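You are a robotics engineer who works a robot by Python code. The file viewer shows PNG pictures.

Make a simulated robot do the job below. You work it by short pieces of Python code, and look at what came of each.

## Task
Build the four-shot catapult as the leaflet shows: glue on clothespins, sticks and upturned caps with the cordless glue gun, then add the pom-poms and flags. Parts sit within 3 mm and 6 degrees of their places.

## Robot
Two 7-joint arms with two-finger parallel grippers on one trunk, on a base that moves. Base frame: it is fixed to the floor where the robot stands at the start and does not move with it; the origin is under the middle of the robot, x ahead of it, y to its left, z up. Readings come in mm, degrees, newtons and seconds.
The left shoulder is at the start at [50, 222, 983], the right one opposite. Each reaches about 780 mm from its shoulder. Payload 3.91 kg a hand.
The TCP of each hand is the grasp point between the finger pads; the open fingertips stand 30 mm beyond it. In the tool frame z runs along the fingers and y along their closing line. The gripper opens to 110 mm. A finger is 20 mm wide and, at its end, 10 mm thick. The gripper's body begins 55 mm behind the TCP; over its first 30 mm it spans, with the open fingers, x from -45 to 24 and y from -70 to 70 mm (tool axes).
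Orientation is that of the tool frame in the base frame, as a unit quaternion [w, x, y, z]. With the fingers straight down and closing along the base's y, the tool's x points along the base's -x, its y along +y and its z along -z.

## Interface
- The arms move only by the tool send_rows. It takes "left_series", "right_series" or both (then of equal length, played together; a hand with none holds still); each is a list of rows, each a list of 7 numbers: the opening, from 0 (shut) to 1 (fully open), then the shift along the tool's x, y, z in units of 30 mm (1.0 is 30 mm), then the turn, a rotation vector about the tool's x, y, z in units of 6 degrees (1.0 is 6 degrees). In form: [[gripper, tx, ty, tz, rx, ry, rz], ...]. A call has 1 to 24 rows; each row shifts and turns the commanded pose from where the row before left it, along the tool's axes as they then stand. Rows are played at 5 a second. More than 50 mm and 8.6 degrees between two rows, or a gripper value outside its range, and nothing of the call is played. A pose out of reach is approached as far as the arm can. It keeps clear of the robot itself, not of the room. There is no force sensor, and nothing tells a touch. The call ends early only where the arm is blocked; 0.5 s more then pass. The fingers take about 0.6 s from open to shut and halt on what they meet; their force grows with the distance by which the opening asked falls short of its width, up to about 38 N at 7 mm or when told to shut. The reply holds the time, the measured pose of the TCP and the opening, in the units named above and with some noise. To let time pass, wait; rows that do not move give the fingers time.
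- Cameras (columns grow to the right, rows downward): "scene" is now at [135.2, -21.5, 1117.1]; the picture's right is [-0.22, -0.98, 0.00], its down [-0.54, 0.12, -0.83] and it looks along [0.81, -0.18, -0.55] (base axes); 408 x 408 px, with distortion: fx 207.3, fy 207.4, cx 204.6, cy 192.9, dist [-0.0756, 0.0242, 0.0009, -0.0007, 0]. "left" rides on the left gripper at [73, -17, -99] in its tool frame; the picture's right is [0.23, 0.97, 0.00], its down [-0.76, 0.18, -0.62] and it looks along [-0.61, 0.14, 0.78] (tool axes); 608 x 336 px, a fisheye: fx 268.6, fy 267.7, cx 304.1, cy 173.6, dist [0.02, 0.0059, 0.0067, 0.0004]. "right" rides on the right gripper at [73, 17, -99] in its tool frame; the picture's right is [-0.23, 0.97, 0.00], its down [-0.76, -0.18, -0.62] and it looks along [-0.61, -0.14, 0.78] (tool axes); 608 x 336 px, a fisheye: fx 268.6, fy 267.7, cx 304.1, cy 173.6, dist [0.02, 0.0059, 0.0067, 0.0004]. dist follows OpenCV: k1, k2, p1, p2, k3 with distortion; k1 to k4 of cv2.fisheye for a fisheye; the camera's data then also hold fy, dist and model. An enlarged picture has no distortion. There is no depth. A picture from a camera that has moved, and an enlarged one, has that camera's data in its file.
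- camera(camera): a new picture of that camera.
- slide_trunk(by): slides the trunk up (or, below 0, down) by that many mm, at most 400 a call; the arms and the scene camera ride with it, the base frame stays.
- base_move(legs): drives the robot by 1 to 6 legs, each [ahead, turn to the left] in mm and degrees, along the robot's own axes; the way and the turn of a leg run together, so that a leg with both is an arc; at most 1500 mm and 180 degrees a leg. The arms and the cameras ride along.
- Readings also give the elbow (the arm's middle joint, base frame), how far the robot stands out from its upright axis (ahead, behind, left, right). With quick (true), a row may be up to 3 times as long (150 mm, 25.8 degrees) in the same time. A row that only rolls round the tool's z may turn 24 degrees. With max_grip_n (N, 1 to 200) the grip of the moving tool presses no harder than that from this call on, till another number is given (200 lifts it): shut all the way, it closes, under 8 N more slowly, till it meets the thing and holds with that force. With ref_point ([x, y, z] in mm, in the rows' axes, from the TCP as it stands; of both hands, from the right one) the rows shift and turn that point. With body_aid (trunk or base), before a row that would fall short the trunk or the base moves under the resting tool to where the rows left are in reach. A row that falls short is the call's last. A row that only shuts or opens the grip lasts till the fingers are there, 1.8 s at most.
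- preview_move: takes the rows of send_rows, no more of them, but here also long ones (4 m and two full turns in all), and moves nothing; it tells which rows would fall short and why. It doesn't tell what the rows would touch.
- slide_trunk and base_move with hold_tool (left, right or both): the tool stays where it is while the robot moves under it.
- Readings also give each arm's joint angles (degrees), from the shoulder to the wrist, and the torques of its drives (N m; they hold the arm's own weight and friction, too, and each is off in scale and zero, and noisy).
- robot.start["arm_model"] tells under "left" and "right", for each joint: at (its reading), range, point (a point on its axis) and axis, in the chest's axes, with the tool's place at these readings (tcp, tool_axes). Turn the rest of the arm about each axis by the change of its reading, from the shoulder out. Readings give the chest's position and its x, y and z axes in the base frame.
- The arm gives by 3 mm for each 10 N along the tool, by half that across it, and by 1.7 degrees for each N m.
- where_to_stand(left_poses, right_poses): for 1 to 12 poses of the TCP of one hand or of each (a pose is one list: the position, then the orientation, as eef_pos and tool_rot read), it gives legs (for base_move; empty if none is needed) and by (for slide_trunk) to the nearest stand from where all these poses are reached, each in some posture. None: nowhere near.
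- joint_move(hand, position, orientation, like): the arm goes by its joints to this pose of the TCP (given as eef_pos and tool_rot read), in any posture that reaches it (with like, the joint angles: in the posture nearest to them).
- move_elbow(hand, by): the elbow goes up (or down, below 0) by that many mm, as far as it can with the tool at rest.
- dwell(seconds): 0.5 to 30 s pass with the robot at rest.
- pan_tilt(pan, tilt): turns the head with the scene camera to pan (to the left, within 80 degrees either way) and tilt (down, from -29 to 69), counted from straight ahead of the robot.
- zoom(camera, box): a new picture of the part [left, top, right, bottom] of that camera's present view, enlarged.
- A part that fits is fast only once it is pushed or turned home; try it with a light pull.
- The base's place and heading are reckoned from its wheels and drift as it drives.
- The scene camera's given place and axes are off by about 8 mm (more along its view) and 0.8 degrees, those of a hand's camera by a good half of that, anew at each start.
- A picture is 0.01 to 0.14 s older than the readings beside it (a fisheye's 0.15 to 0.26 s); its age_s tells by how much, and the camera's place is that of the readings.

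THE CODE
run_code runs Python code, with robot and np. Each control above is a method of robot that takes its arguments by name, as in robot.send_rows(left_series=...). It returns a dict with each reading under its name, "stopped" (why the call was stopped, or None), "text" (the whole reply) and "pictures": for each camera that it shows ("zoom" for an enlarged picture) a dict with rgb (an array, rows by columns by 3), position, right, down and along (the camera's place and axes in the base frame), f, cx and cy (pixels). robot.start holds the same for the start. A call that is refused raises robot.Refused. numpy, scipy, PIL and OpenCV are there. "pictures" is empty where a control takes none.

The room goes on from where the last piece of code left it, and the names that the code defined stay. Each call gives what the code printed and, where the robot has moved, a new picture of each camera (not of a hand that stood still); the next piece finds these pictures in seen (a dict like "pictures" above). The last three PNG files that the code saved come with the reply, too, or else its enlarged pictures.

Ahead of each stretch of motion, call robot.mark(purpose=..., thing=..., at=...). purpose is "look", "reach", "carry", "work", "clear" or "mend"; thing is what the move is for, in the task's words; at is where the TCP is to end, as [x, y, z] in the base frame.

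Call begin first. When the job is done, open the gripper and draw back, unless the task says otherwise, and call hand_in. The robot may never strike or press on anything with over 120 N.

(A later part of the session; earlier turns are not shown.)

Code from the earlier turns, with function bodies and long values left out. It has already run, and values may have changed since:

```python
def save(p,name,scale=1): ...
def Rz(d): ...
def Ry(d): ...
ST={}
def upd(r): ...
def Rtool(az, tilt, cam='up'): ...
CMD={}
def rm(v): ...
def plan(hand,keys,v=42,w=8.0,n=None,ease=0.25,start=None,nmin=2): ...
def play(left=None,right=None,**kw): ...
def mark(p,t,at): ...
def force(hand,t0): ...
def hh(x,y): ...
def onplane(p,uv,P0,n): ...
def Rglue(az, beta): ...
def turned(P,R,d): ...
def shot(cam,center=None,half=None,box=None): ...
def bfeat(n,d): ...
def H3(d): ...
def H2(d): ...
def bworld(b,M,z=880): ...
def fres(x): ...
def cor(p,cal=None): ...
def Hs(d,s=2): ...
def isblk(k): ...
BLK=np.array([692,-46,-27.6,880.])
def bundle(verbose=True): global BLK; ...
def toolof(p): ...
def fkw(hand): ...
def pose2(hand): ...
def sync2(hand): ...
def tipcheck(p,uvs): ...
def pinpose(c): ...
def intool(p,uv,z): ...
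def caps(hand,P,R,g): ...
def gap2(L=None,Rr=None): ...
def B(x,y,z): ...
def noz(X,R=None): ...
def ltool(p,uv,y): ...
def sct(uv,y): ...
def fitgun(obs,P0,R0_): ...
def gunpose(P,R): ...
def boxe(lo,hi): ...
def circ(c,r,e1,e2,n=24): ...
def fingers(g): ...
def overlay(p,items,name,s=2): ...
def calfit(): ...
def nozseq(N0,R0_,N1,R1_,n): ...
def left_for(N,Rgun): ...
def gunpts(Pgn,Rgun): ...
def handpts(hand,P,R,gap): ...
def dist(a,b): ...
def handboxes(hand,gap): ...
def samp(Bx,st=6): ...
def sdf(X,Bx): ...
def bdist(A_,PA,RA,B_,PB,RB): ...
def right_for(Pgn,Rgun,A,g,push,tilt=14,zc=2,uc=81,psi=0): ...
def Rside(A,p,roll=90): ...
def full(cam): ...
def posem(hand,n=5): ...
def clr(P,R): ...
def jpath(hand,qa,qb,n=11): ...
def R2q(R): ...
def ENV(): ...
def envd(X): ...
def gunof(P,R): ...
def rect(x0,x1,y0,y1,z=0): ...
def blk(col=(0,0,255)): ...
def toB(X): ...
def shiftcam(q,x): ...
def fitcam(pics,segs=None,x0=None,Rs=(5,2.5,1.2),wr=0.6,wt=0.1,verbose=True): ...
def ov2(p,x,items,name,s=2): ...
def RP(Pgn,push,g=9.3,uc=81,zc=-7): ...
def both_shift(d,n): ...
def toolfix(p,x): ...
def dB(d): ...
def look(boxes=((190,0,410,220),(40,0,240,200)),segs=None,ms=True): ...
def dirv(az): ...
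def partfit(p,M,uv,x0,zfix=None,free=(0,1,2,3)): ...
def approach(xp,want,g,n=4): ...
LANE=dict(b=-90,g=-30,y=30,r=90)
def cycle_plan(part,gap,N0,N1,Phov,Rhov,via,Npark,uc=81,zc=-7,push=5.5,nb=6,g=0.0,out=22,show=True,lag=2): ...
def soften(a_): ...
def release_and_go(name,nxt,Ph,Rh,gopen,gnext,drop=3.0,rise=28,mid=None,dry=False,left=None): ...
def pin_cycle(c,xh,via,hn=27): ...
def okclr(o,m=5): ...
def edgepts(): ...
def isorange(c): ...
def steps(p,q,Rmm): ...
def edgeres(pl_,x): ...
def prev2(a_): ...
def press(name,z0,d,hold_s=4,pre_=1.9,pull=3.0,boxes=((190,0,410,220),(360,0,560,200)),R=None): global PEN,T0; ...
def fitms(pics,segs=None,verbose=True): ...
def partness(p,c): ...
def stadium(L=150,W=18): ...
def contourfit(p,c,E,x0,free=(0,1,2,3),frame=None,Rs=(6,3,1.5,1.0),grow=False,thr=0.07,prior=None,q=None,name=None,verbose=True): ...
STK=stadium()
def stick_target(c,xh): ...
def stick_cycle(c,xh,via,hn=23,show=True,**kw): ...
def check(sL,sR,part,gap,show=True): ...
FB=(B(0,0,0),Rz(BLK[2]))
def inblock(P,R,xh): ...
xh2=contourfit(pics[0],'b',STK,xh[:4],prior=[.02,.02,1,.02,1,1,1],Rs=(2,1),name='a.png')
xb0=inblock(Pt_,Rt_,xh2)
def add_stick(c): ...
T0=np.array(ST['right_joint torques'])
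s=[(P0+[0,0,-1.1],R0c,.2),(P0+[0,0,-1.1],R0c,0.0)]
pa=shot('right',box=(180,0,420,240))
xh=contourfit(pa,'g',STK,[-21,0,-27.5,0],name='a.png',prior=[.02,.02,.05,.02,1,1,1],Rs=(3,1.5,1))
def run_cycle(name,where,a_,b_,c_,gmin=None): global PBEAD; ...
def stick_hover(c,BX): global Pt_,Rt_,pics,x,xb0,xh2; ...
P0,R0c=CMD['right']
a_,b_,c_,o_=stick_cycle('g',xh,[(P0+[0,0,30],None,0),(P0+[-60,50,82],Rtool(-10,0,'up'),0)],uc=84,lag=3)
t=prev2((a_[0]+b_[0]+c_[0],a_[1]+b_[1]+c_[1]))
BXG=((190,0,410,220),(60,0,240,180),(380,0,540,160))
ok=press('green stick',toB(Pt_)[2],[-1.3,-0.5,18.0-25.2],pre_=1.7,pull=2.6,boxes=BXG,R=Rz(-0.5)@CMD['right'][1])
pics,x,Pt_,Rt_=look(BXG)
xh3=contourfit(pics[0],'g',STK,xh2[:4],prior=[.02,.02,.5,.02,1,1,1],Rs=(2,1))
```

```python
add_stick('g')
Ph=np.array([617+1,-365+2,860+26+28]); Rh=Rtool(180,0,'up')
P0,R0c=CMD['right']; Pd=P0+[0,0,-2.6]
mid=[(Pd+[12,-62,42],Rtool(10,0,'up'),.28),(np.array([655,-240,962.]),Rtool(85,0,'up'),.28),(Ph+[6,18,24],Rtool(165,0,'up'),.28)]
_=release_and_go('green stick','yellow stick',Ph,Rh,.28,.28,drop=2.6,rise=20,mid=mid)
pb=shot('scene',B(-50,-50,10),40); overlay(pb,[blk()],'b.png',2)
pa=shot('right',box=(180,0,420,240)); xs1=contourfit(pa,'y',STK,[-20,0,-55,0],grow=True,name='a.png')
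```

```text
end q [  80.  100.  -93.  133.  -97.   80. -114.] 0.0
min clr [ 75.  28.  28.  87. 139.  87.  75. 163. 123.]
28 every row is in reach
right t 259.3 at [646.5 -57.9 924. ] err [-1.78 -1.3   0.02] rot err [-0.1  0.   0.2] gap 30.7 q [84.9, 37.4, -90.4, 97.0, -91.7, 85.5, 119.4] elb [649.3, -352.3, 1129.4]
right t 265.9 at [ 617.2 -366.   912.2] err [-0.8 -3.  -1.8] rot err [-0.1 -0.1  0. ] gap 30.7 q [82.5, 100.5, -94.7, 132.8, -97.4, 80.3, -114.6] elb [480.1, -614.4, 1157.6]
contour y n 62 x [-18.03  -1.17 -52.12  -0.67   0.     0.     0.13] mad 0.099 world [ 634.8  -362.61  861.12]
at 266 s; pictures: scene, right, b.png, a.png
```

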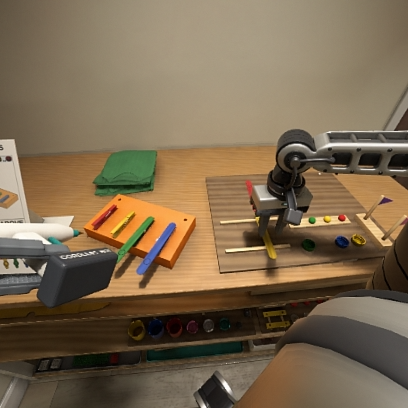

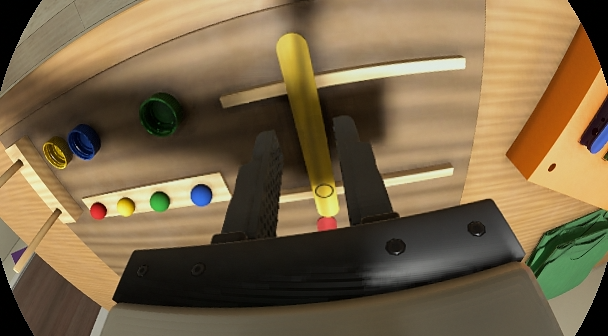

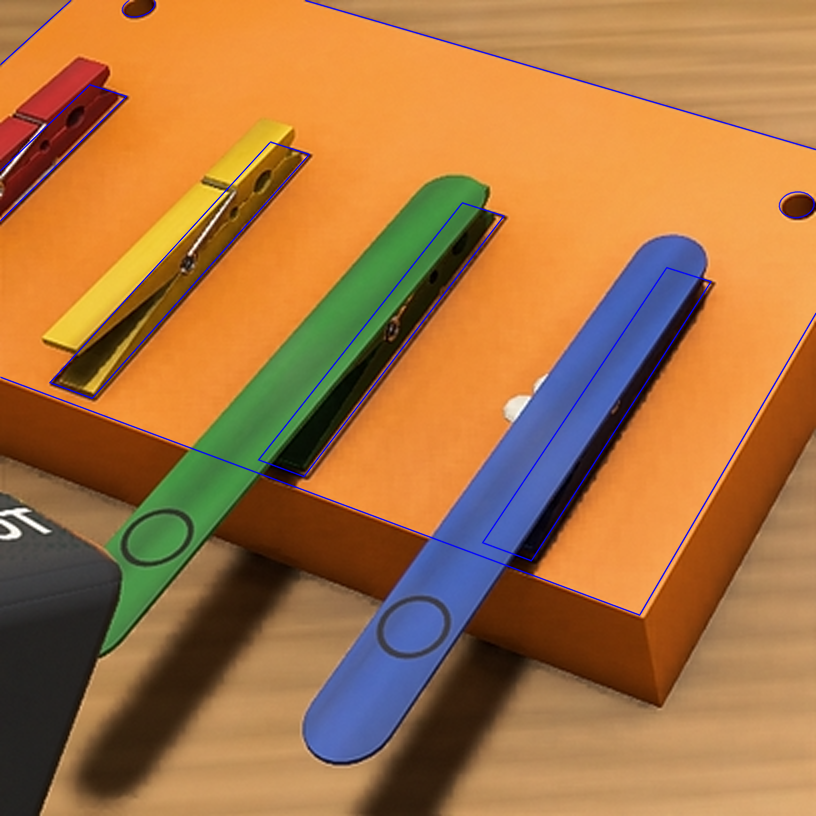

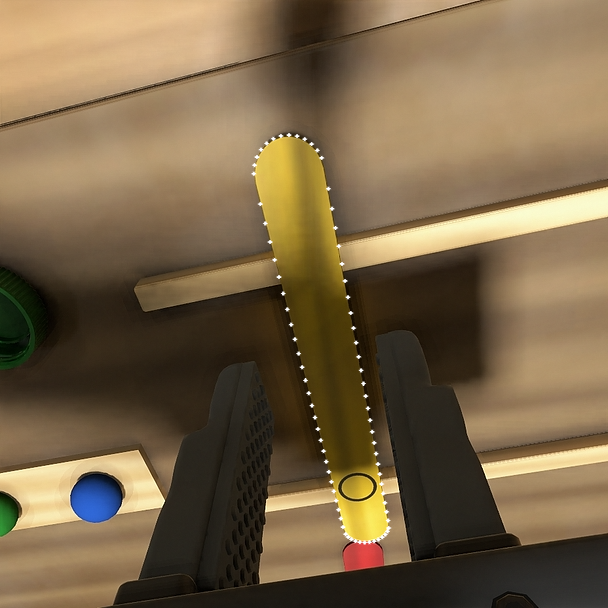

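```python
s=approach(xs1,[-20,0,-26,0],.25); s+=[(s[-1][0],s[-1][1],0.0)]
mark('reach','yellow stick',s[-1][0]); r=play(right=s)
pa=shot('right',box=(180,0,420,240)); xh=contourfit(pa,'y',STK,[-20,0,-26,0],name='a.png',prior=[.02,.02,.8,.02,1,1,1],Rs=(3,1.5,1))
P0,R0c=CMD['right']
via=[(P0+[0,0,32],None,0),(P0+[22,35,72],Rtool(140,0,'up'),0),(np.array([680,-240,972.]),Rtool(65,0,'up'),0),(np.array([685,-150,975.]),Rtool(-5,0,'up'),0)]
a_,b_,c_,o_=stick_cycle('y',xh,via,uc=84,lag=3)
t=prev2((a_[0]+b_[0]+c_[0],a_[1]+b_[1]+c_[1])); print(t)
```

```text
right t 267.5 at [ 614.7 -363.3  887.6] err [-1.33 -1.7  -0.28] rot err [-0.1  0.  -0. ] gap 16.5 q [79.2, 99.0, -97.5, 132.0, -101.3, 75.5, -112.6] elb [487.4, -610.8, 1153.5]
contour y n 42 x [-19.54  -0.51 -25.99   0.2    0.     0.     0.  ] mad 0.11 world [ 634.2  -362.52  862.25]
gun-env      75  75  75  75  75  75  75  75  75  75  75  75  75  75  75  75  75  75  75  75  75  75  75  75  75  75  75  75  78  76  62  38  24  19  18  18  17  17  18  18  18  26  42  61  75  87  94  94  94
fing-env     30  51  64  74  81  86  88  91  93  94  96  97  93  88  82  76  71  67  64  62  57  52  49  48  49  50  49  50  50  40  31  30  30  30  30  30  30  30  30  31  31  31  31  32  31  25  20   9   4
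part-env     32  52  66  76  83  87  90  92  94  94  84  75  69  65  64  64  64  65  65  65  65  59  53  50  50  51  49  44  37  24  12  11  11  11  11  11  11  11  10  10  11  11  11  13  14  15  17   8   4
fing-gun     99  99  99  99  99  99  99  99  99  99  99  99  99  99  99  99  99  99  99  99  99  99  99  99  99  99  99  99  94  57  37  17  18  14  12  12  12  12  12  12  12  18  16  45  71  88  93  88  86
fing-trig    99  99  99  99  99  99  99  99  99  99  99  99  99  99  99  99  99  99  99  99  99  99  99  99  99  99  99  99  99  99  62  23   3  -2  -4  -4  -4  -4  -4  -4  -4   5  29  71  99  99  99  99  99
part-gun     99  99  99  99  99  99  99  99  99  99  99  99  99  99  99  99  99  99  99  99  99  99  99  99  99  99  95  75  51  27  25  26  20  19  18  18  18  18  18  18  18  21  28  23  25  57  54  60  66
body-gun     99  99  99  99  99  99  99  99  99  99  99  99  99  99  99  99  99  99  99  99  99  99  99  99  99  99  99  99  99  67  33  23  23  23  23  23  23  23  23  23  23  23  22  37  70  89  80  63  55
fing-Lhand   99  99  99  99  99  99  99  99  99  99  99  99  99  99  99  99  99  99  99  99  99  99  99  99  99  99  99  99  87  50  18  17  12  10  10  10  10  10  10  10  10  12  19  22  60  95  99  99  99
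body-Lhand   99  99  99  99  99  99  99  99  99  99  99  99  99  99  99  99  99  99  99  99  99  99  99  99  99  99  99  99  99  91  47  22  17  17  17  17  17  17  17  17  17  17  22  56  99  99  99  99  99
rows 35 6 8 track err 0.0 0.0 [  64.   43.  -52.  116.  104.  -73. -100.] [  93.   26. -100.   80.  -83.   80.  113.]
every row is in reach
at 268 s; pictures: scene, right, a.png
```

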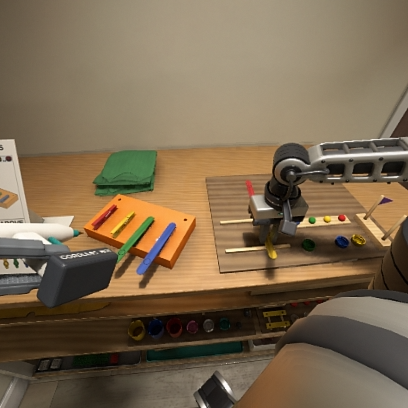

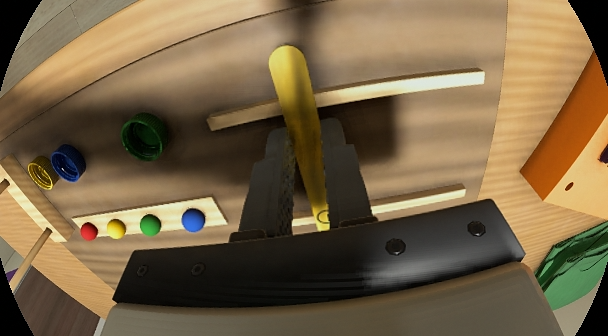

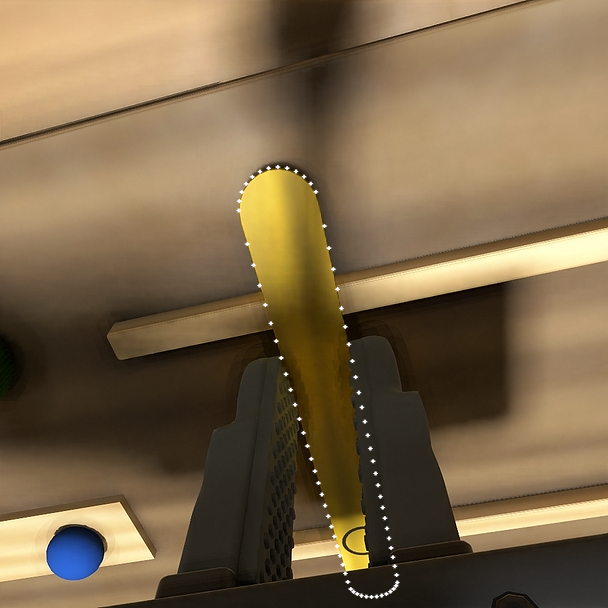

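```python
BXY=((190,0,410,220),(90,0,250,160),(380,0,540,160))
if run_cycle('yellow stick','the yellow clothespin',a_,b_,c_,15):
    save(PBEAD,'b.png',1); pics,x,Pt_,Rt_=look(BXY); xb0=inblock(Pt_,Rt_,xh); print(xb0)
    STE=[(a[0],b[0]) for a,b in zip(STK,STK)]
    STO=[(np.array([-66.,9,0]),np.array([66.,9,0])),(np.array([-66.,-9,0]),np.array([66.,-9,0]))]+circ((66,0,0),9,(1,0,0),(0,1,0))+circ((-66,0,0),9,(1,0,0),(0,1,0))+circ((-44,0,0),7,(1,0,0),(0,1,0))
    def stk(xb0,col=(0,255,0)): return (STO,B(*xb0[:3]),Rz(BLK[2])@Rz(xb0[3])@Ry(xb0[4]),col)
    ov2(pics[0],x,[blk(),stk(xb0)],'a.png',2)
    pb=shot('scene',B(-57,30,20),36); xsn=fitcam([pb,shot('scene',B(20,-20,0),44)],wr=3,wt=.3); ov2(pb,xsn,[stk(xb0)],'c.png',2)
```

```text
left t 275.0 at [ 537.1  -15.6 1016.5] err [-0.35  0.15  0.49] rot err [0.  0.  0.1] gap 26.7 q [46.2, 14.0, -38.1, 110.1, 75.8, -89.2, -96.2] elb [271.2, 201.2, 962.2]
right t 275.0 at [589.4 -31.8 962.3] err [-3.14 -0.91 -1.07] rot err [-0.  -0.1  0.4] gap 16.5 q [81.8, 41.7, -83.5, 99.4, -70.9, 75.4, 121.6] elb [645.4, -373.6, 1118.6]
left t 277.4 at [ 570.   -34.7 1004.9] err [-1.08 -0.14  0.99] rot err [ 0.2 -0.2  0.1] gap 26.7 q [48.0, 9.3, -41.5, 102.7, 72.5, -86.1, -98.6] elb [287.4, 182.4, 962.8]
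right t 277.4 at [615.7 -47.1 960.5] err [-1.79 -3.49 -1.37] rot err [-0.2 -0.1  0.2] gap 16.5 q [81.4, 43.7, -83.0, 96.0, -69.7, 77.5, 116.6] elb [645.4, -387.3, 1119.5]
left t 279.4 at [ 485.9   58.6 1060.6] err [-2.29  0.37  1.19] rot err [ 0.2  0.  -0.1] gap 26.7 q [46.8, 24.0, -25.7, 115.4, 88.8, -97.3, -97.0] elb [229.3, 239.8, 980.0]
right t 279.4 at [673.6  -6.  928.9] err [-1.66 -3.3  -0.72] rot err [ 0.1 -0.2  0.3] gap 16.5 q [87.4, 26.9, -92.5, 80.5, -88.8, 84.5, 112.8] elb [641.9, -294.4, 1142.0]
fit 97 [-5.37  0.62  1.9   0.13  0.29 -1.27]
TCP in block [-36.21  29.78  50.42] rot [ 0.25  3.26 -0.02] cmd [-31.04  34.46  49.76]
[-57.19  29.39  25.59   0.19   3.26   0.26]
fitcam n [111, 149] x [ 0.07  1.13 -0.27 -0.25 -0.25 -0.1 ] mad 0.131
at 279 s; pictures: scene, right, left, b.png, a.png, c.png
```

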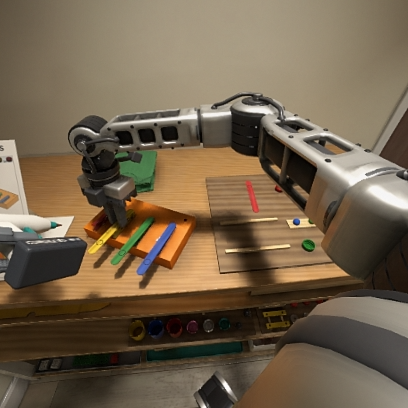

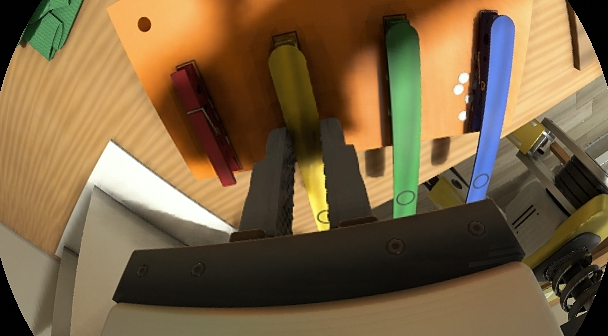

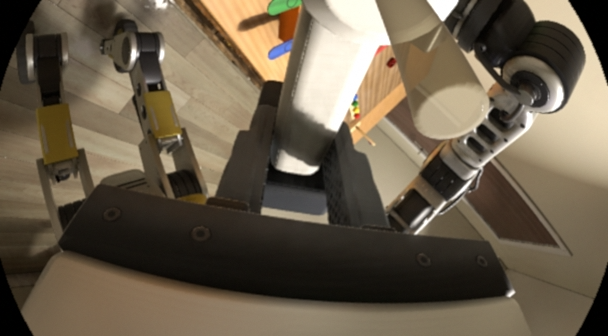

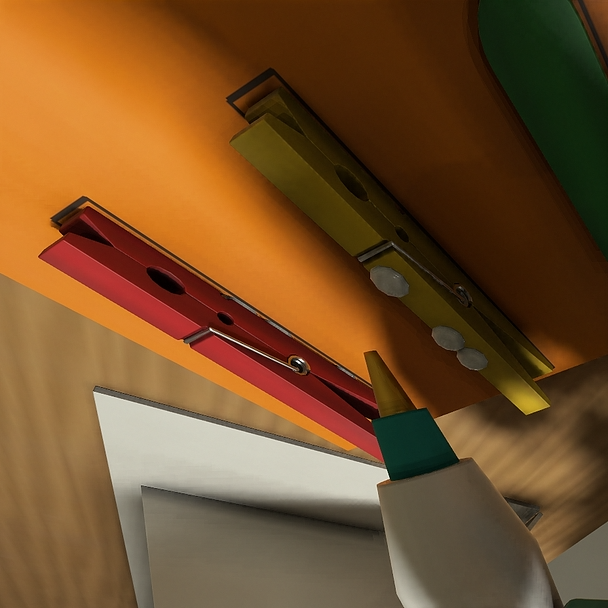

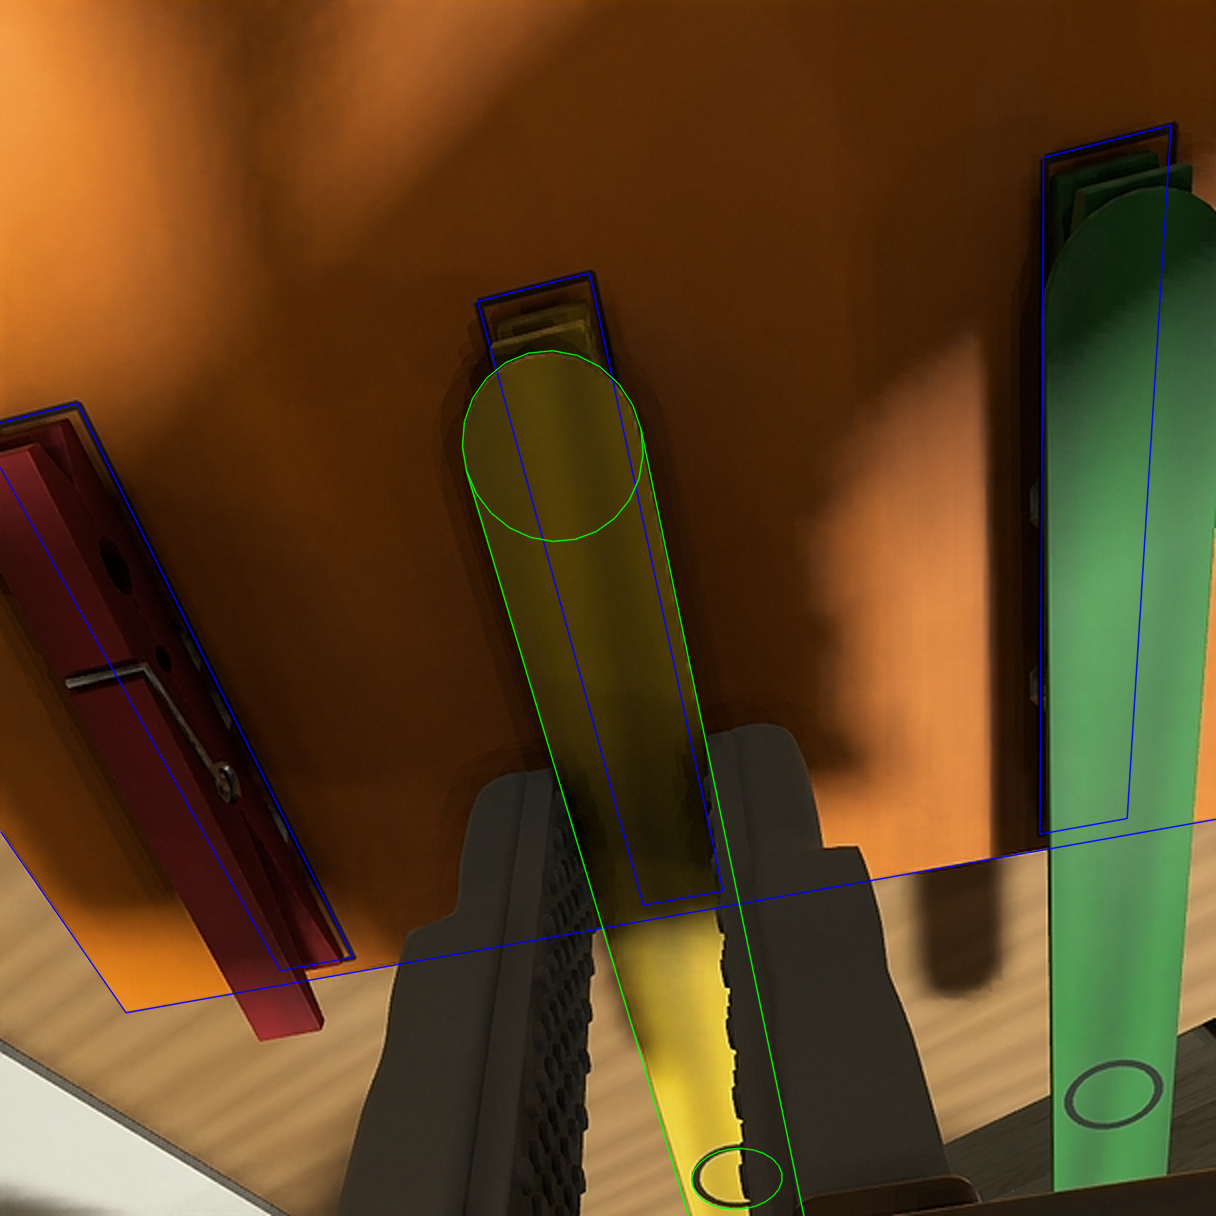

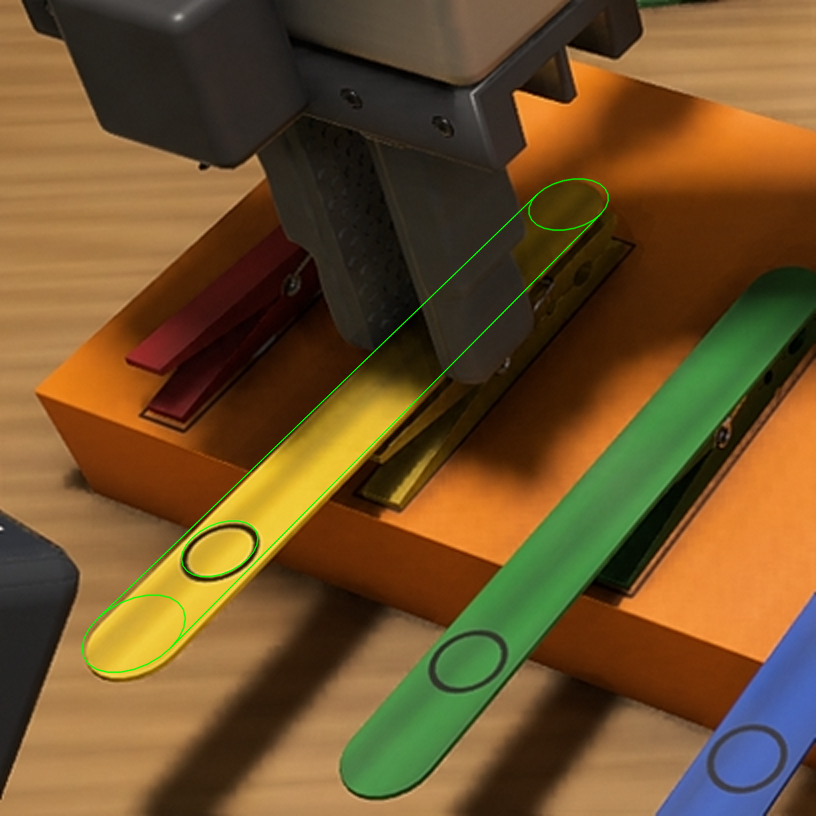

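```python
ok=press('yellow stick',toB(Pt_)[2],[0.4,0.35,18.0-25.4],pre_=1.7,pull=2.6,boxes=BXY); print(ok)
pics,x,Pt_,Rt_=look(BXY); print(inblock(Pt_,Rt_,xh))
if ok:
    add_stick('y')
    Ph=np.array([837.4-64+1,-378+1,852+28+27]); Rh=Rtool(180,0,'up')
    P0,R0c=CMD['right']; Pd=P0+[0,0,-2.6]
    mid=[(Pd+[18,-70,42],Rtool(10,0,'up'),.28),(np.array([735,-220,962.]),Rtool(85,0,'up'),.28),(Ph+[-4,22,26],Rtool(165,0,'up'),.28)]
    _=release_and_go('yellow stick','red stick',Ph,Rh,.28,.28,drop=2.6,rise=20,mid=mid)
    pb=shot('scene',B(-50,-10,10),46); overlay(pb,[blk()],'b.png',2)
    pa=shot('right',box=(180,0,420,240)); xs1=contourfit(pa,'r',STK,[-20,0,-55,0],grow=True,name='a.png')
```

```text
right t 280.5 at [673.7  -5.8 923.9] err [-2.07 -3.23  3.38] rot err [-0.2 -0.2  0.2] gap 16.5 q [86.9, 26.4, -92.8, 79.9, -89.1, 84.3, 112.7] elb [644.1, -294.0, 1136.8]
fit 98 [-5.02  1.81  1.27 -0.   -0.19 -0.73]
TCP in block [-35.94  31.76  44.02] rot [-0.04  3.    0.06] cmd [-30.64  34.81  40.66]
press force [-1.13 -3.13  7.56] short by 2.7
right t 285.1 at [673.8  -5.7 923.9] err [-1.97 -3.13 -1.93] rot err [-0.2 -0.1  0.2] gap 16.5 q [86.9, 26.5, -92.8, 80.0, -89.0, 84.4, 112.7] elb [644.9, -295.4, 1137.9]
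fit 98 [-4.39  2.21  0.62  0.26 -0.63 -1.  ]
TCP in block [-35.91  31.85  43.95] rot [-0.11  2.99  0.09] cmd [-30.64  34.81  45.96]
pull force [ 0.72  1.26 -3.1 ] rise -0.07
True
fit 99 [-4.39  2.24  0.61  0.24 -0.63 -1.01]
TCP in block [-35.92  31.88  43.94] rot [-0.12  2.99  0.08] cmd [-30.64  34.81  45.96]
[-56.79  31.29  19.     0.28   2.99  -0.11]
end q [  85.   83.  -95.   95.  -92.   80. -135.] 0.0
min clr [ 74.  27.  27.  88. 139.  88.  76. 164. 124.]
28 every row is in reach
right t 285.7 at [674.   -4.6 922.2] err [-1.77 -2.03 -1.03] rot err [-0.2  0.   0.2] gap 30.9 q [86.8, 26.4, -92.8, 79.8, -89.1, 84.3, 112.5] elb [646.3, -296.8, 1137.7]
right t 292.3 at [ 772.3 -380.   904.5] err [-2.1 -3.  -2.5] rot err [-0.1 -0.1  0. ] gap 30.9 q [80.8, 83.0, -91.0, 94.5, -92.1, 79.9, -135.8] elb [554.4, -563.7, 1147.3]
contour r n 78 x [-19.92  -3.75 -53.94  -4.84   0.     0.     0.09] mad 0.029 world [ 792.09 -374.42  850.93]
at 292 s; pictures: scene, right, b.png, a.png
```

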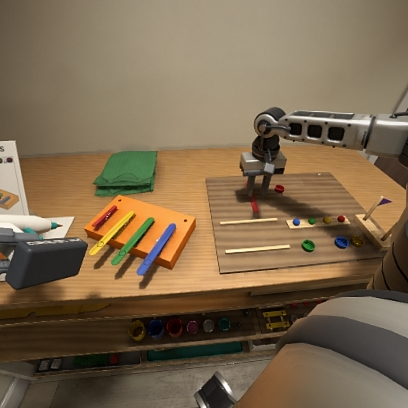

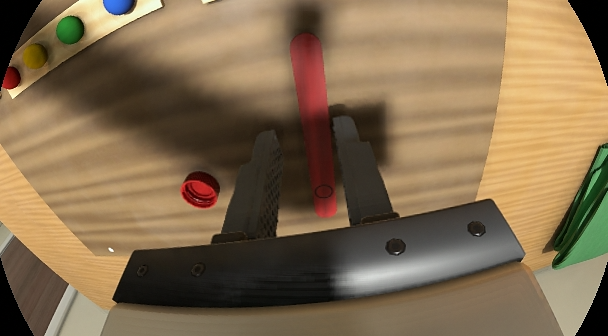

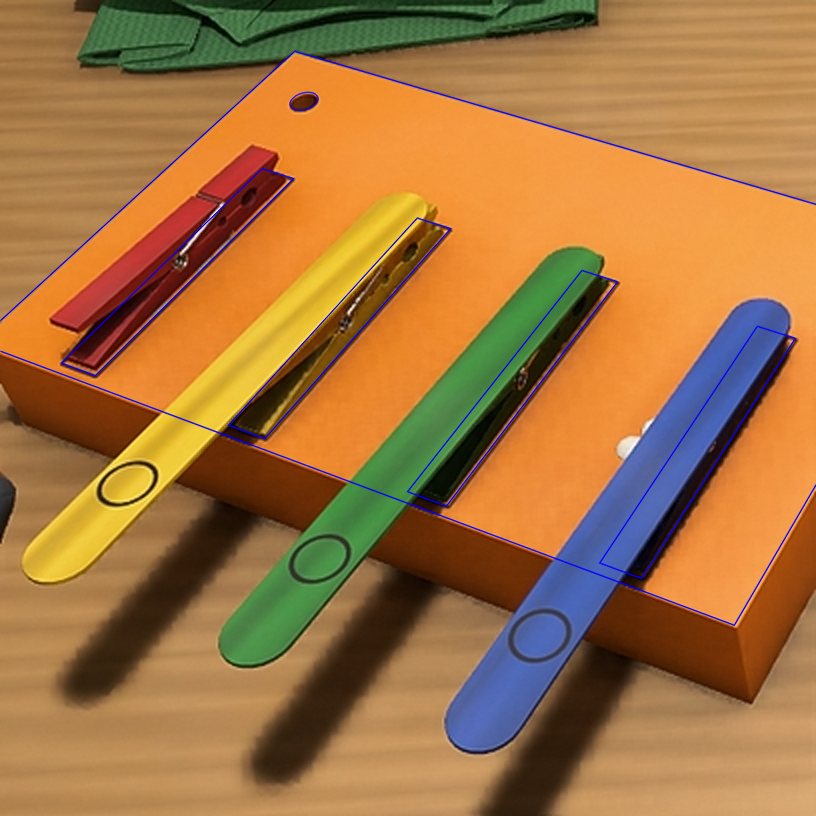

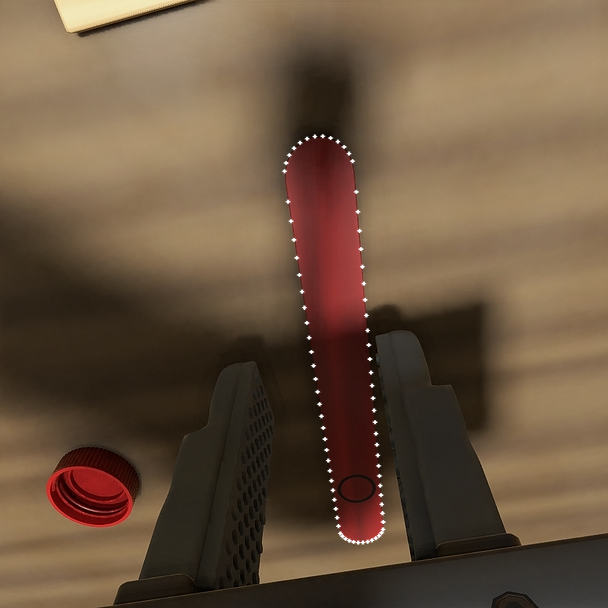

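```python
T0=np.array(ST['right_joint torques'])
s=approach(xs1,[-20,0,-26.8,0],.23,n=5)
mark('reach','red stick',s[-1][0]); r=play(right=s); F=force('right',T0); print(F)
pa=shot('right',box=(180,0,420,240)); xh=contourfit(pa,'r',STK,[-20,0,-27.5,0],name='a.png',prior=[.02,.02,.05,.02,1,1,1],Rs=(3,1.5,1),grow=False)
P0,R0c=CMD['right']; dz=min(0,xh[2]+27.2)*1.0 if F[2]<2 else 0
dz=max(dz,-1.5); print(dz)
r=play(right=[(P0+[0,0,dz],R0c,.2),(P0+[0,0,dz],R0c,0.0)]); print(force('right',T0))
pa=shot('right',box=(180,0,420,240)); xh=contourfit(pa,'r',STK,[xh[0],0,-27.5,0],name='a.png',prior=[.02,.02,.3,.02,1,1,1],Rs=(3,1.5,1))
```

```text
right t 293.8 at [ 772.5 -374.7  879. ] err [-1.89 -3.14 -0.86] rot err [-0.1 -0.1  0.3] gap 25.9 q [77.8, 81.1, -92.2, 93.3, -92.9, 75.8, -130.3] elb [558.8, -556.3, 1139.5]
[ 0.7   1.9  -0.24]
contour r n 61 x [-19.9    1.   -26.32  -0.2    0.     0.     0.  ] mad 0.043 world [ 791.87 -376.09  853.09]
0.0
right t 294.3 at [ 772.6 -374.9  878.9] err [-1.79 -3.34 -0.96] rot err [-0.  -0.2  0.1] gap 16.9 q [77.8, 81.1, -92.2, 93.2, -92.9, 75.8, -130.3] elb [558.8, -556.3, 1139.5]
[0.04 0.08 0.3 ]
contour r n 53 x [-19.74   0.43 -25.93  -0.3    0.     0.     0.  ] mad 0.041 world [ 791.82 -375.74  853.37]
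at 294 s; pictures: scene, right, a.png
```

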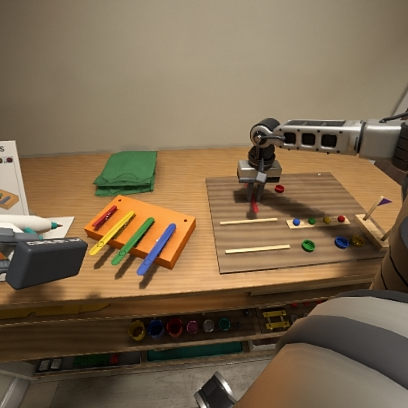

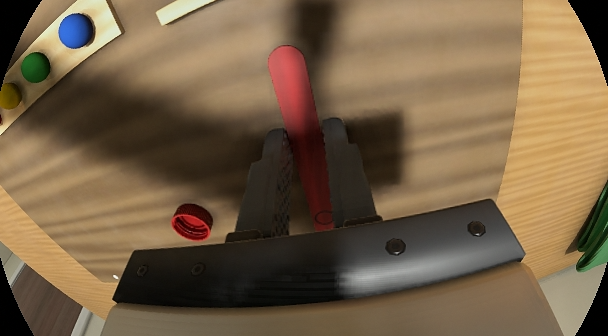

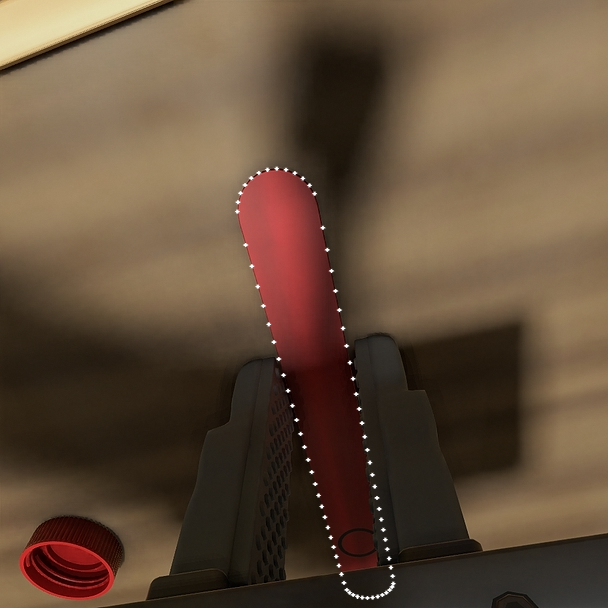

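```python
pa=shot('right',box=(180,0,420,240)); xh=contourfit(pa,'r',STK,[xh[0],0,-27.5,0],name='c.png',prior=[.02,.02,3,.02,1,1,1],Rs=(3,1.5,1),grow=True)
P0,R0c=CMD['right']
via=[(P0+[0,0,30],None,0),(P0+[0,40,76],Rtool(138,0,'up'),0),(np.array([755,-220,972.]),Rtool(62,0,'up'),0),(np.array([722,-105,975.]),Rtool(-5,0,'up'),0)]
a_,b_,c_,o_=stick_cycle('r',xh,via,uc=84,lag=3,show=False); print(np.round(o_.min(0)))
t=prev2((a_[0]+b_[0]+c_[0],a_[1]+b_[1]+c_[1])); print(t)
BXR=((190,0,410,220),(380,0,540,160),(440,0,580,140))
if okclr(o_,3.3) and 'every row' in t and run_cycle('red stick','the red clothespin',a_,b_,c_,15):
    save(PBEAD,'b.png',1); pics,x,Pt_,Rt_=look(BXR); xb0=inblock(Pt_,Rt_,xh); print(xb0)
    ov2(pics[0],x,[blk(),stk(xb0)],'a.png',2)
    pb=shot('scene',B(-57,90,20),36); xsn=fitcam([pb,shot('scene',B(20,-20,0),44)],wr=3,wt=.3); ov2(pb,xsn,[stk(xb0)],'c.png',2)
```

```text
contour r n 54 x [-20.16   0.62 -27.5   -0.28   0.     0.     0.13] mad 0.032 world [ 792.23 -375.96  851.8 ]
rows 34 6 8 track err 0.0 0.0 [  64.   43.  -50.  111.  105.  -75. -105.] [  91.   13. -101.   58.  -80.   81.  104.]
[17.  5.  4. 12. -4. 19. 22. 11. 17.]
every row is in reach
left t 301.6 at [ 566.4   38.6 1016.8] err [1.28 0.1  0.79] rot err [ 0.1 -0.1  0. ] gap 26.7 q [49.6, 15.3, -34.4, 98.9, 79.9, -90.7, -106.3] elb [269.7, 210.6, 975.2]
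right t 301.6 at [618.   19.6 960.9] err [-2.21 -3.76 -2.47] rot err [ 0.  -0.3  0.4] gap 16.9 q [83.3, 31.0, -84.4, 82.9, -69.5, 77.3, 115.9] elb [645.7, -321.2, 1118.2]
left t 304.1 at [ 597.6   20.6 1006.3] err [-1.15  0.91  2.39] rot err [ 0.3 -0.2  0.2] gap 26.7 q [51.6, 10.7, -37.5, 92.1, 76.8, -87.9, -108.2] elb [291.1, 193.7, 982.8]
right t 304.1 at [643.7   6.9 959.4] err [-1.46 -3.74 -2.47] rot err [-0.1 -0.2  0.2] gap 16.9 q [83.1, 32.4, -83.9, 79.3, -68.6, 79.5, 111.5] elb [645.7, -328.4, 1120.7]
left t 306.1 at [ 500.3   82.2 1061.6] err [0.25 0.72 2.19] rot err [ 0.1 -0.1 -0.1] gap 26.7 q [48.2, 24.3, -24.4, 109.8, 89.6, -98.7, -101.6] elb [234.8, 243.4, 981.6]
right t 306.1 at [702.7  46.5 930.4] err [-0.14 -3.33 -0.7 ] rot err [-0.2 -0.2 -0.3] gap 16.9 q [88.7, 14.1, -94.6, 58.4, -85.5, 84.5, 103.8] elb [627.8, -233.1, 1144.0]
fit 95 [-5.39 -0.54  0.92  0.57  1.3  -1.23]
TCP in block [-34.74  89.17  52.75] rot [ 0.06  3.5  -0.52] cmd [-30.34  93.78  51.23]
[-56.53  90.01  26.54  -0.8    3.5    0.03]
fitcam n [88, 154] x [ 0.18  1.04 -0.03 -0.29 -0.17 -0.13] mad 0.168
at 306 s; pictures: scene, right, left, b.png, a.png, c.png
```

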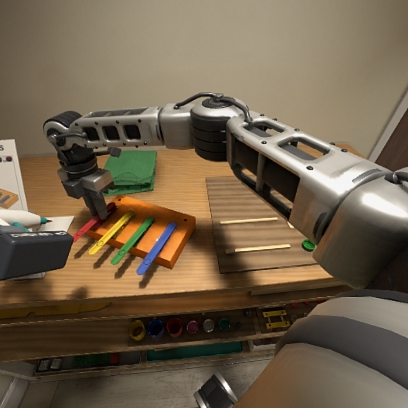

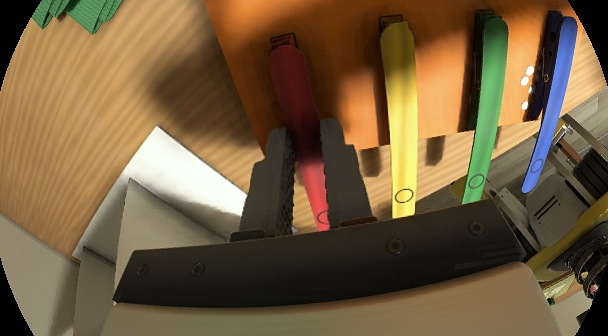

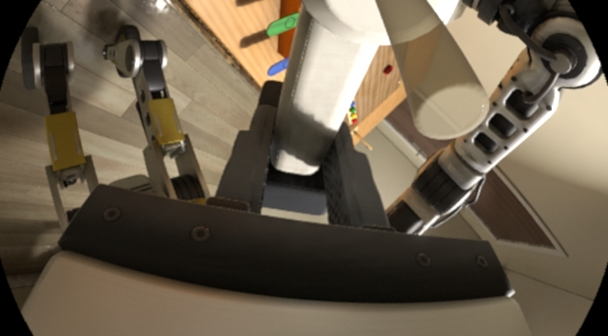

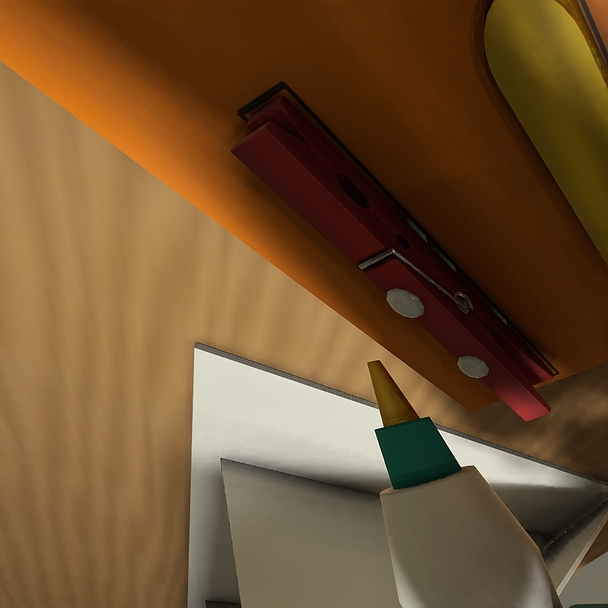

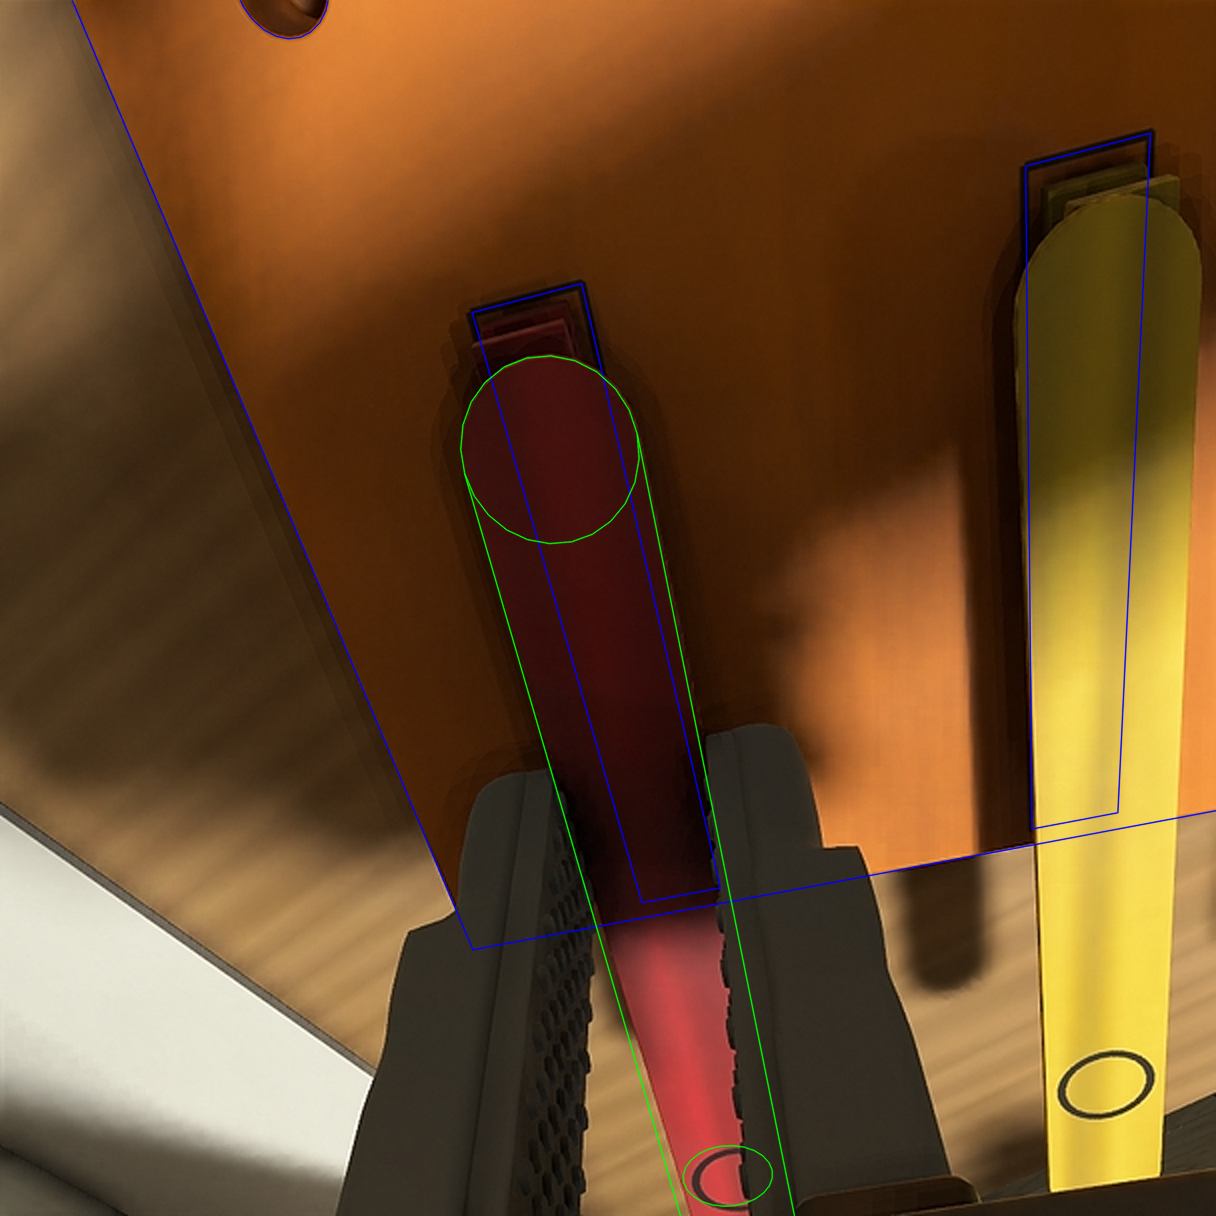

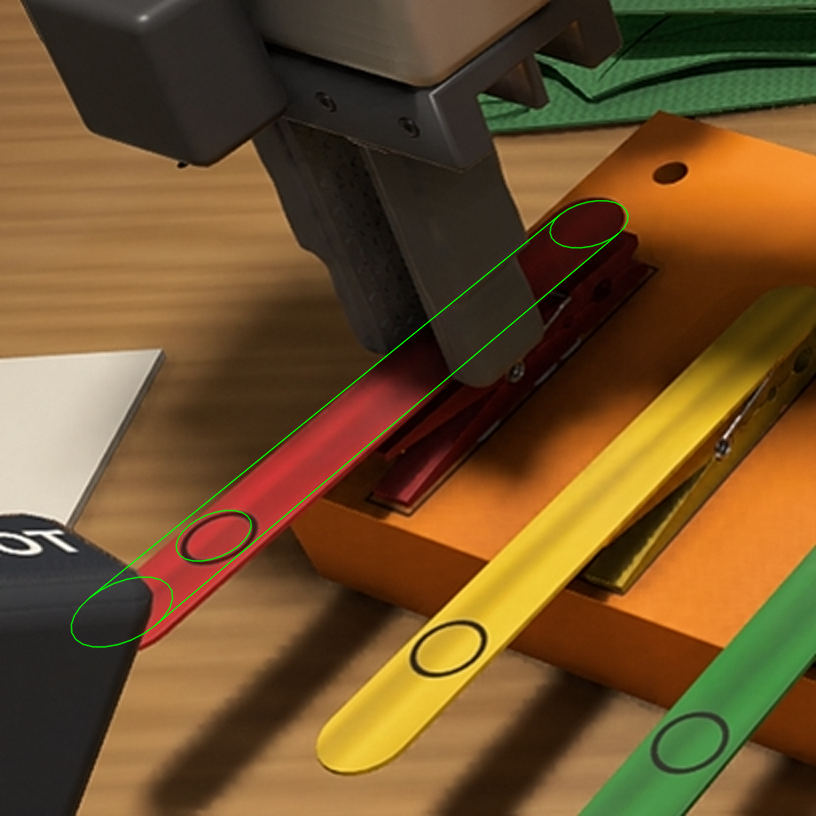

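```python
xh=np.array([-20.3,-0.4,-27.5,0.3])
def place2(name,xh,target,BX,pre_=1.7,pull=2.6,gain=0.6,yaw=True,hold_s=4):
    """two steps: to 2.2 mm above, measure, then press"""
    global pics,x,Pt_,Rt_
    b0=inblock(Pt_,Rt_,xh); e=np.array(target[:3])-b0[:3]; P0,R0c=CMD['right']; Rn=Rz(-b0[3] if yaw else 0)@R0c
    d=e*[1,gain,1]+[0,0,2.2]; mark('carry',name,P0+dB(e))
    play(right=plan('right',[(P0+dB(d),Rn)],n=3))
    pics,x,Pt_,Rt_=look(BX); b0=inblock(Pt_,Rt_,xh); e=np.array(target[:3])-b0[:3]; print('above',b0,'left to go',e)
    if np.abs(e[:2]).max()>2.5: print('CHECK'); return None
    e[:2]*=np.where(np.abs(e[:2])<0.4,0,0.8)
    global T0,PEN
    T0=np.array(ST['right_joint torques']); P0,R0c=CMD['right']; z0=toB(Pt_)[2]; Pe=P0+dB(e)+[0,0,-pre_]; mark('work',name,Pe)
    play(right=[(P0+dB(e*[1,1,.3]),R0c,0),(Pe,R0c,0)])
    F1=force('right',T0); pics,x,Pt_,Rt_=look(BX); P1=Pt_; PEN=toB(P1)[2]-(z0+e[2]-pre_); print('press force',F1,'short by',round(PEN,2),'part',inblock(Pt_,Rt_,xh))
    if F1[2]<2.0 and PEN<0.9: print('NO CONTACT?'); return False
    upd(robot.dwell(seconds=hold_s))
    play(right=plan('right',[(Pe+[0,0,PEN+pull],R0c)],n=2)); F2=force('right',T0); pics,x,Pt_,Rt_=look(BX); print('pull force',F2,'rise',round(Pt_[2]-P1[2],2),'part',inblock(Pt_,Rt_,xh))
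    ov2(pics[0],x,[blk()],'a.png',1)
    return Pt_[2]-P1[2]<0.6
ok=place2('red stick',xh,(-57,90.2,18.3),BXR); print(ok)
```

```text
right t 306.9 at [699.9  46.9 925.4] err [-2.98 -3.72  0.35] rot err [-0.2 -0.1  0.1] gap 16.9 q [88.1, 13.8, -94.8, 58.3, -85.8, 84.1, 103.4] elb [627.3, -234.3, 1138.8]
fit 98 [-3.65  2.27  1.01  1.11  0.01 -0.59]
TCP in block [-35.6   90.65  46.57] rot [0.07 3.03 0.11] cmd [-30.66  94.51  45.19]
above [-57.32  90.24  20.19   0.41   3.03   0.09] left to go [ 0.32 -0.04 -1.89]
right t 307.5 at [700.   47.  925.3] err [-2.88 -3.62  3.83] rot err [-0.2  0.  -0. ] gap 16.9 q [88.0, 13.7, -94.8, 57.9, -85.7, 84.1, 103.2] elb [625.2, -230.1, 1138.6]
fit 94 [-3.94  2.37  0.06  0.91  0.05 -0.63]
TCP in block [-35.85  90.53  45.54] rot [-0.03  3.07  0.08] cmd [-30.66  94.51  41.6 ]
press force [-1.7  -1.29  4.29] short by 2.55 part [-57.59  90.09  19.16   0.38   3.07  -0.01]
right t 312.2 at [701.3  48.2 925.1] err [-1.58 -2.42 -1.52] rot err [-0.4  0.2  0.1] gap 16.9 q [88.1, 13.7, -94.7, 57.9, -85.7, 84.2, 103.2] elb [622.9, -232.4, 1139.2]
fit 96 [-4.02  0.84  0.15  0.05 -0.13 -0.81]
TCP in block [-35.83  90.69  45.34] rot [-0.17  3.19  0.1 ] cmd [-30.66  94.51  46.75]
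pull force [-0.24  2.12 -4.66] rise -0.2 part [-57.63  90.17  19.01   0.39   3.19  -0.15]
True
at 312 s; pictures: scene, right, a.png
```

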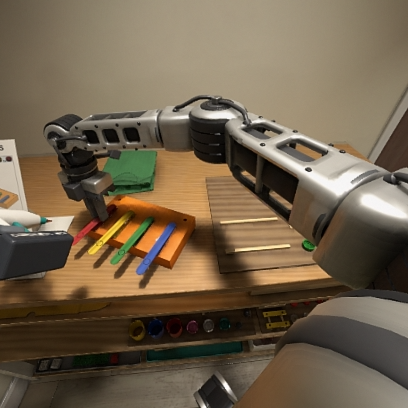

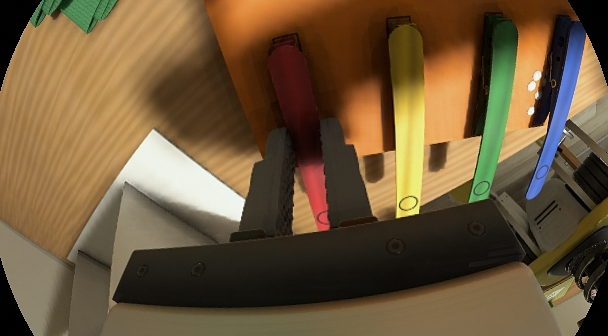

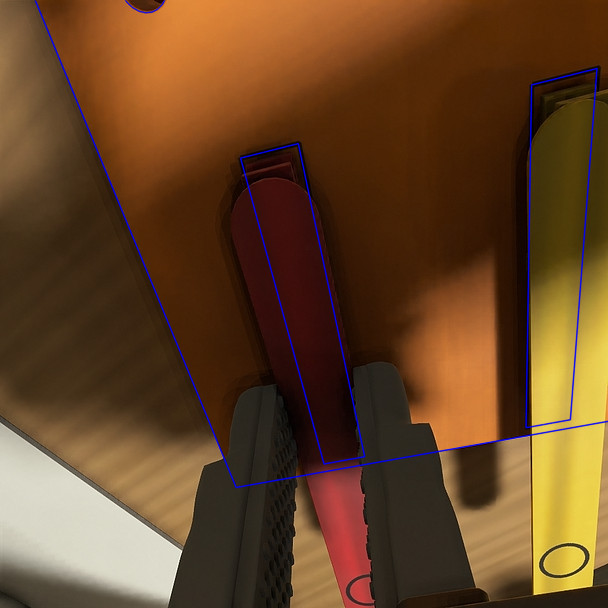

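```python
add_stick('r')
Ph=np.array([815+2,-472+2,850+32+30]); Rh=Rtool(-27,0,'up')
_=release_and_go('red stick','red cap',Ph,Rh,.28,.42,drop=2.6,rise=22)
pb=shot('scene',B(-60,0,10),56); overlay(pb,[blk()],'b.png',3)
pa=shot('right',box=(230,30,370,170)); save(pa,'a.png',2)
```

```text
end q [ 87.  85. -97.  78. -88.  81.  52.] 0.0
min clr [ 66.  40.  40. 104. 159. 104.  90. 174. 137.]
17 every row is in reach
right t 313.0 at [701.7  47.5 924.1] err [-1.18 -3.12  0.08] rot err [-0.4  0.2  0.1] gap 30.7 q [87.9, 13.6, -94.8, 57.7, -85.8, 84.0, 103.1] elb [626.1, -230.3, 1139.1]
right t 316.8 at [ 815.4 -475.1  909.7] err [-1.6 -5.1 -2.3] rot err [-0.  -0.   0.3] gap 45.8 q [85.4, 85.2, -94.7, 76.4, -88.2, 80.8, 50.3] elb [547.2, -568.4, 1144.5]
at 317 s; pictures: scene, right, b.png, a.png
```

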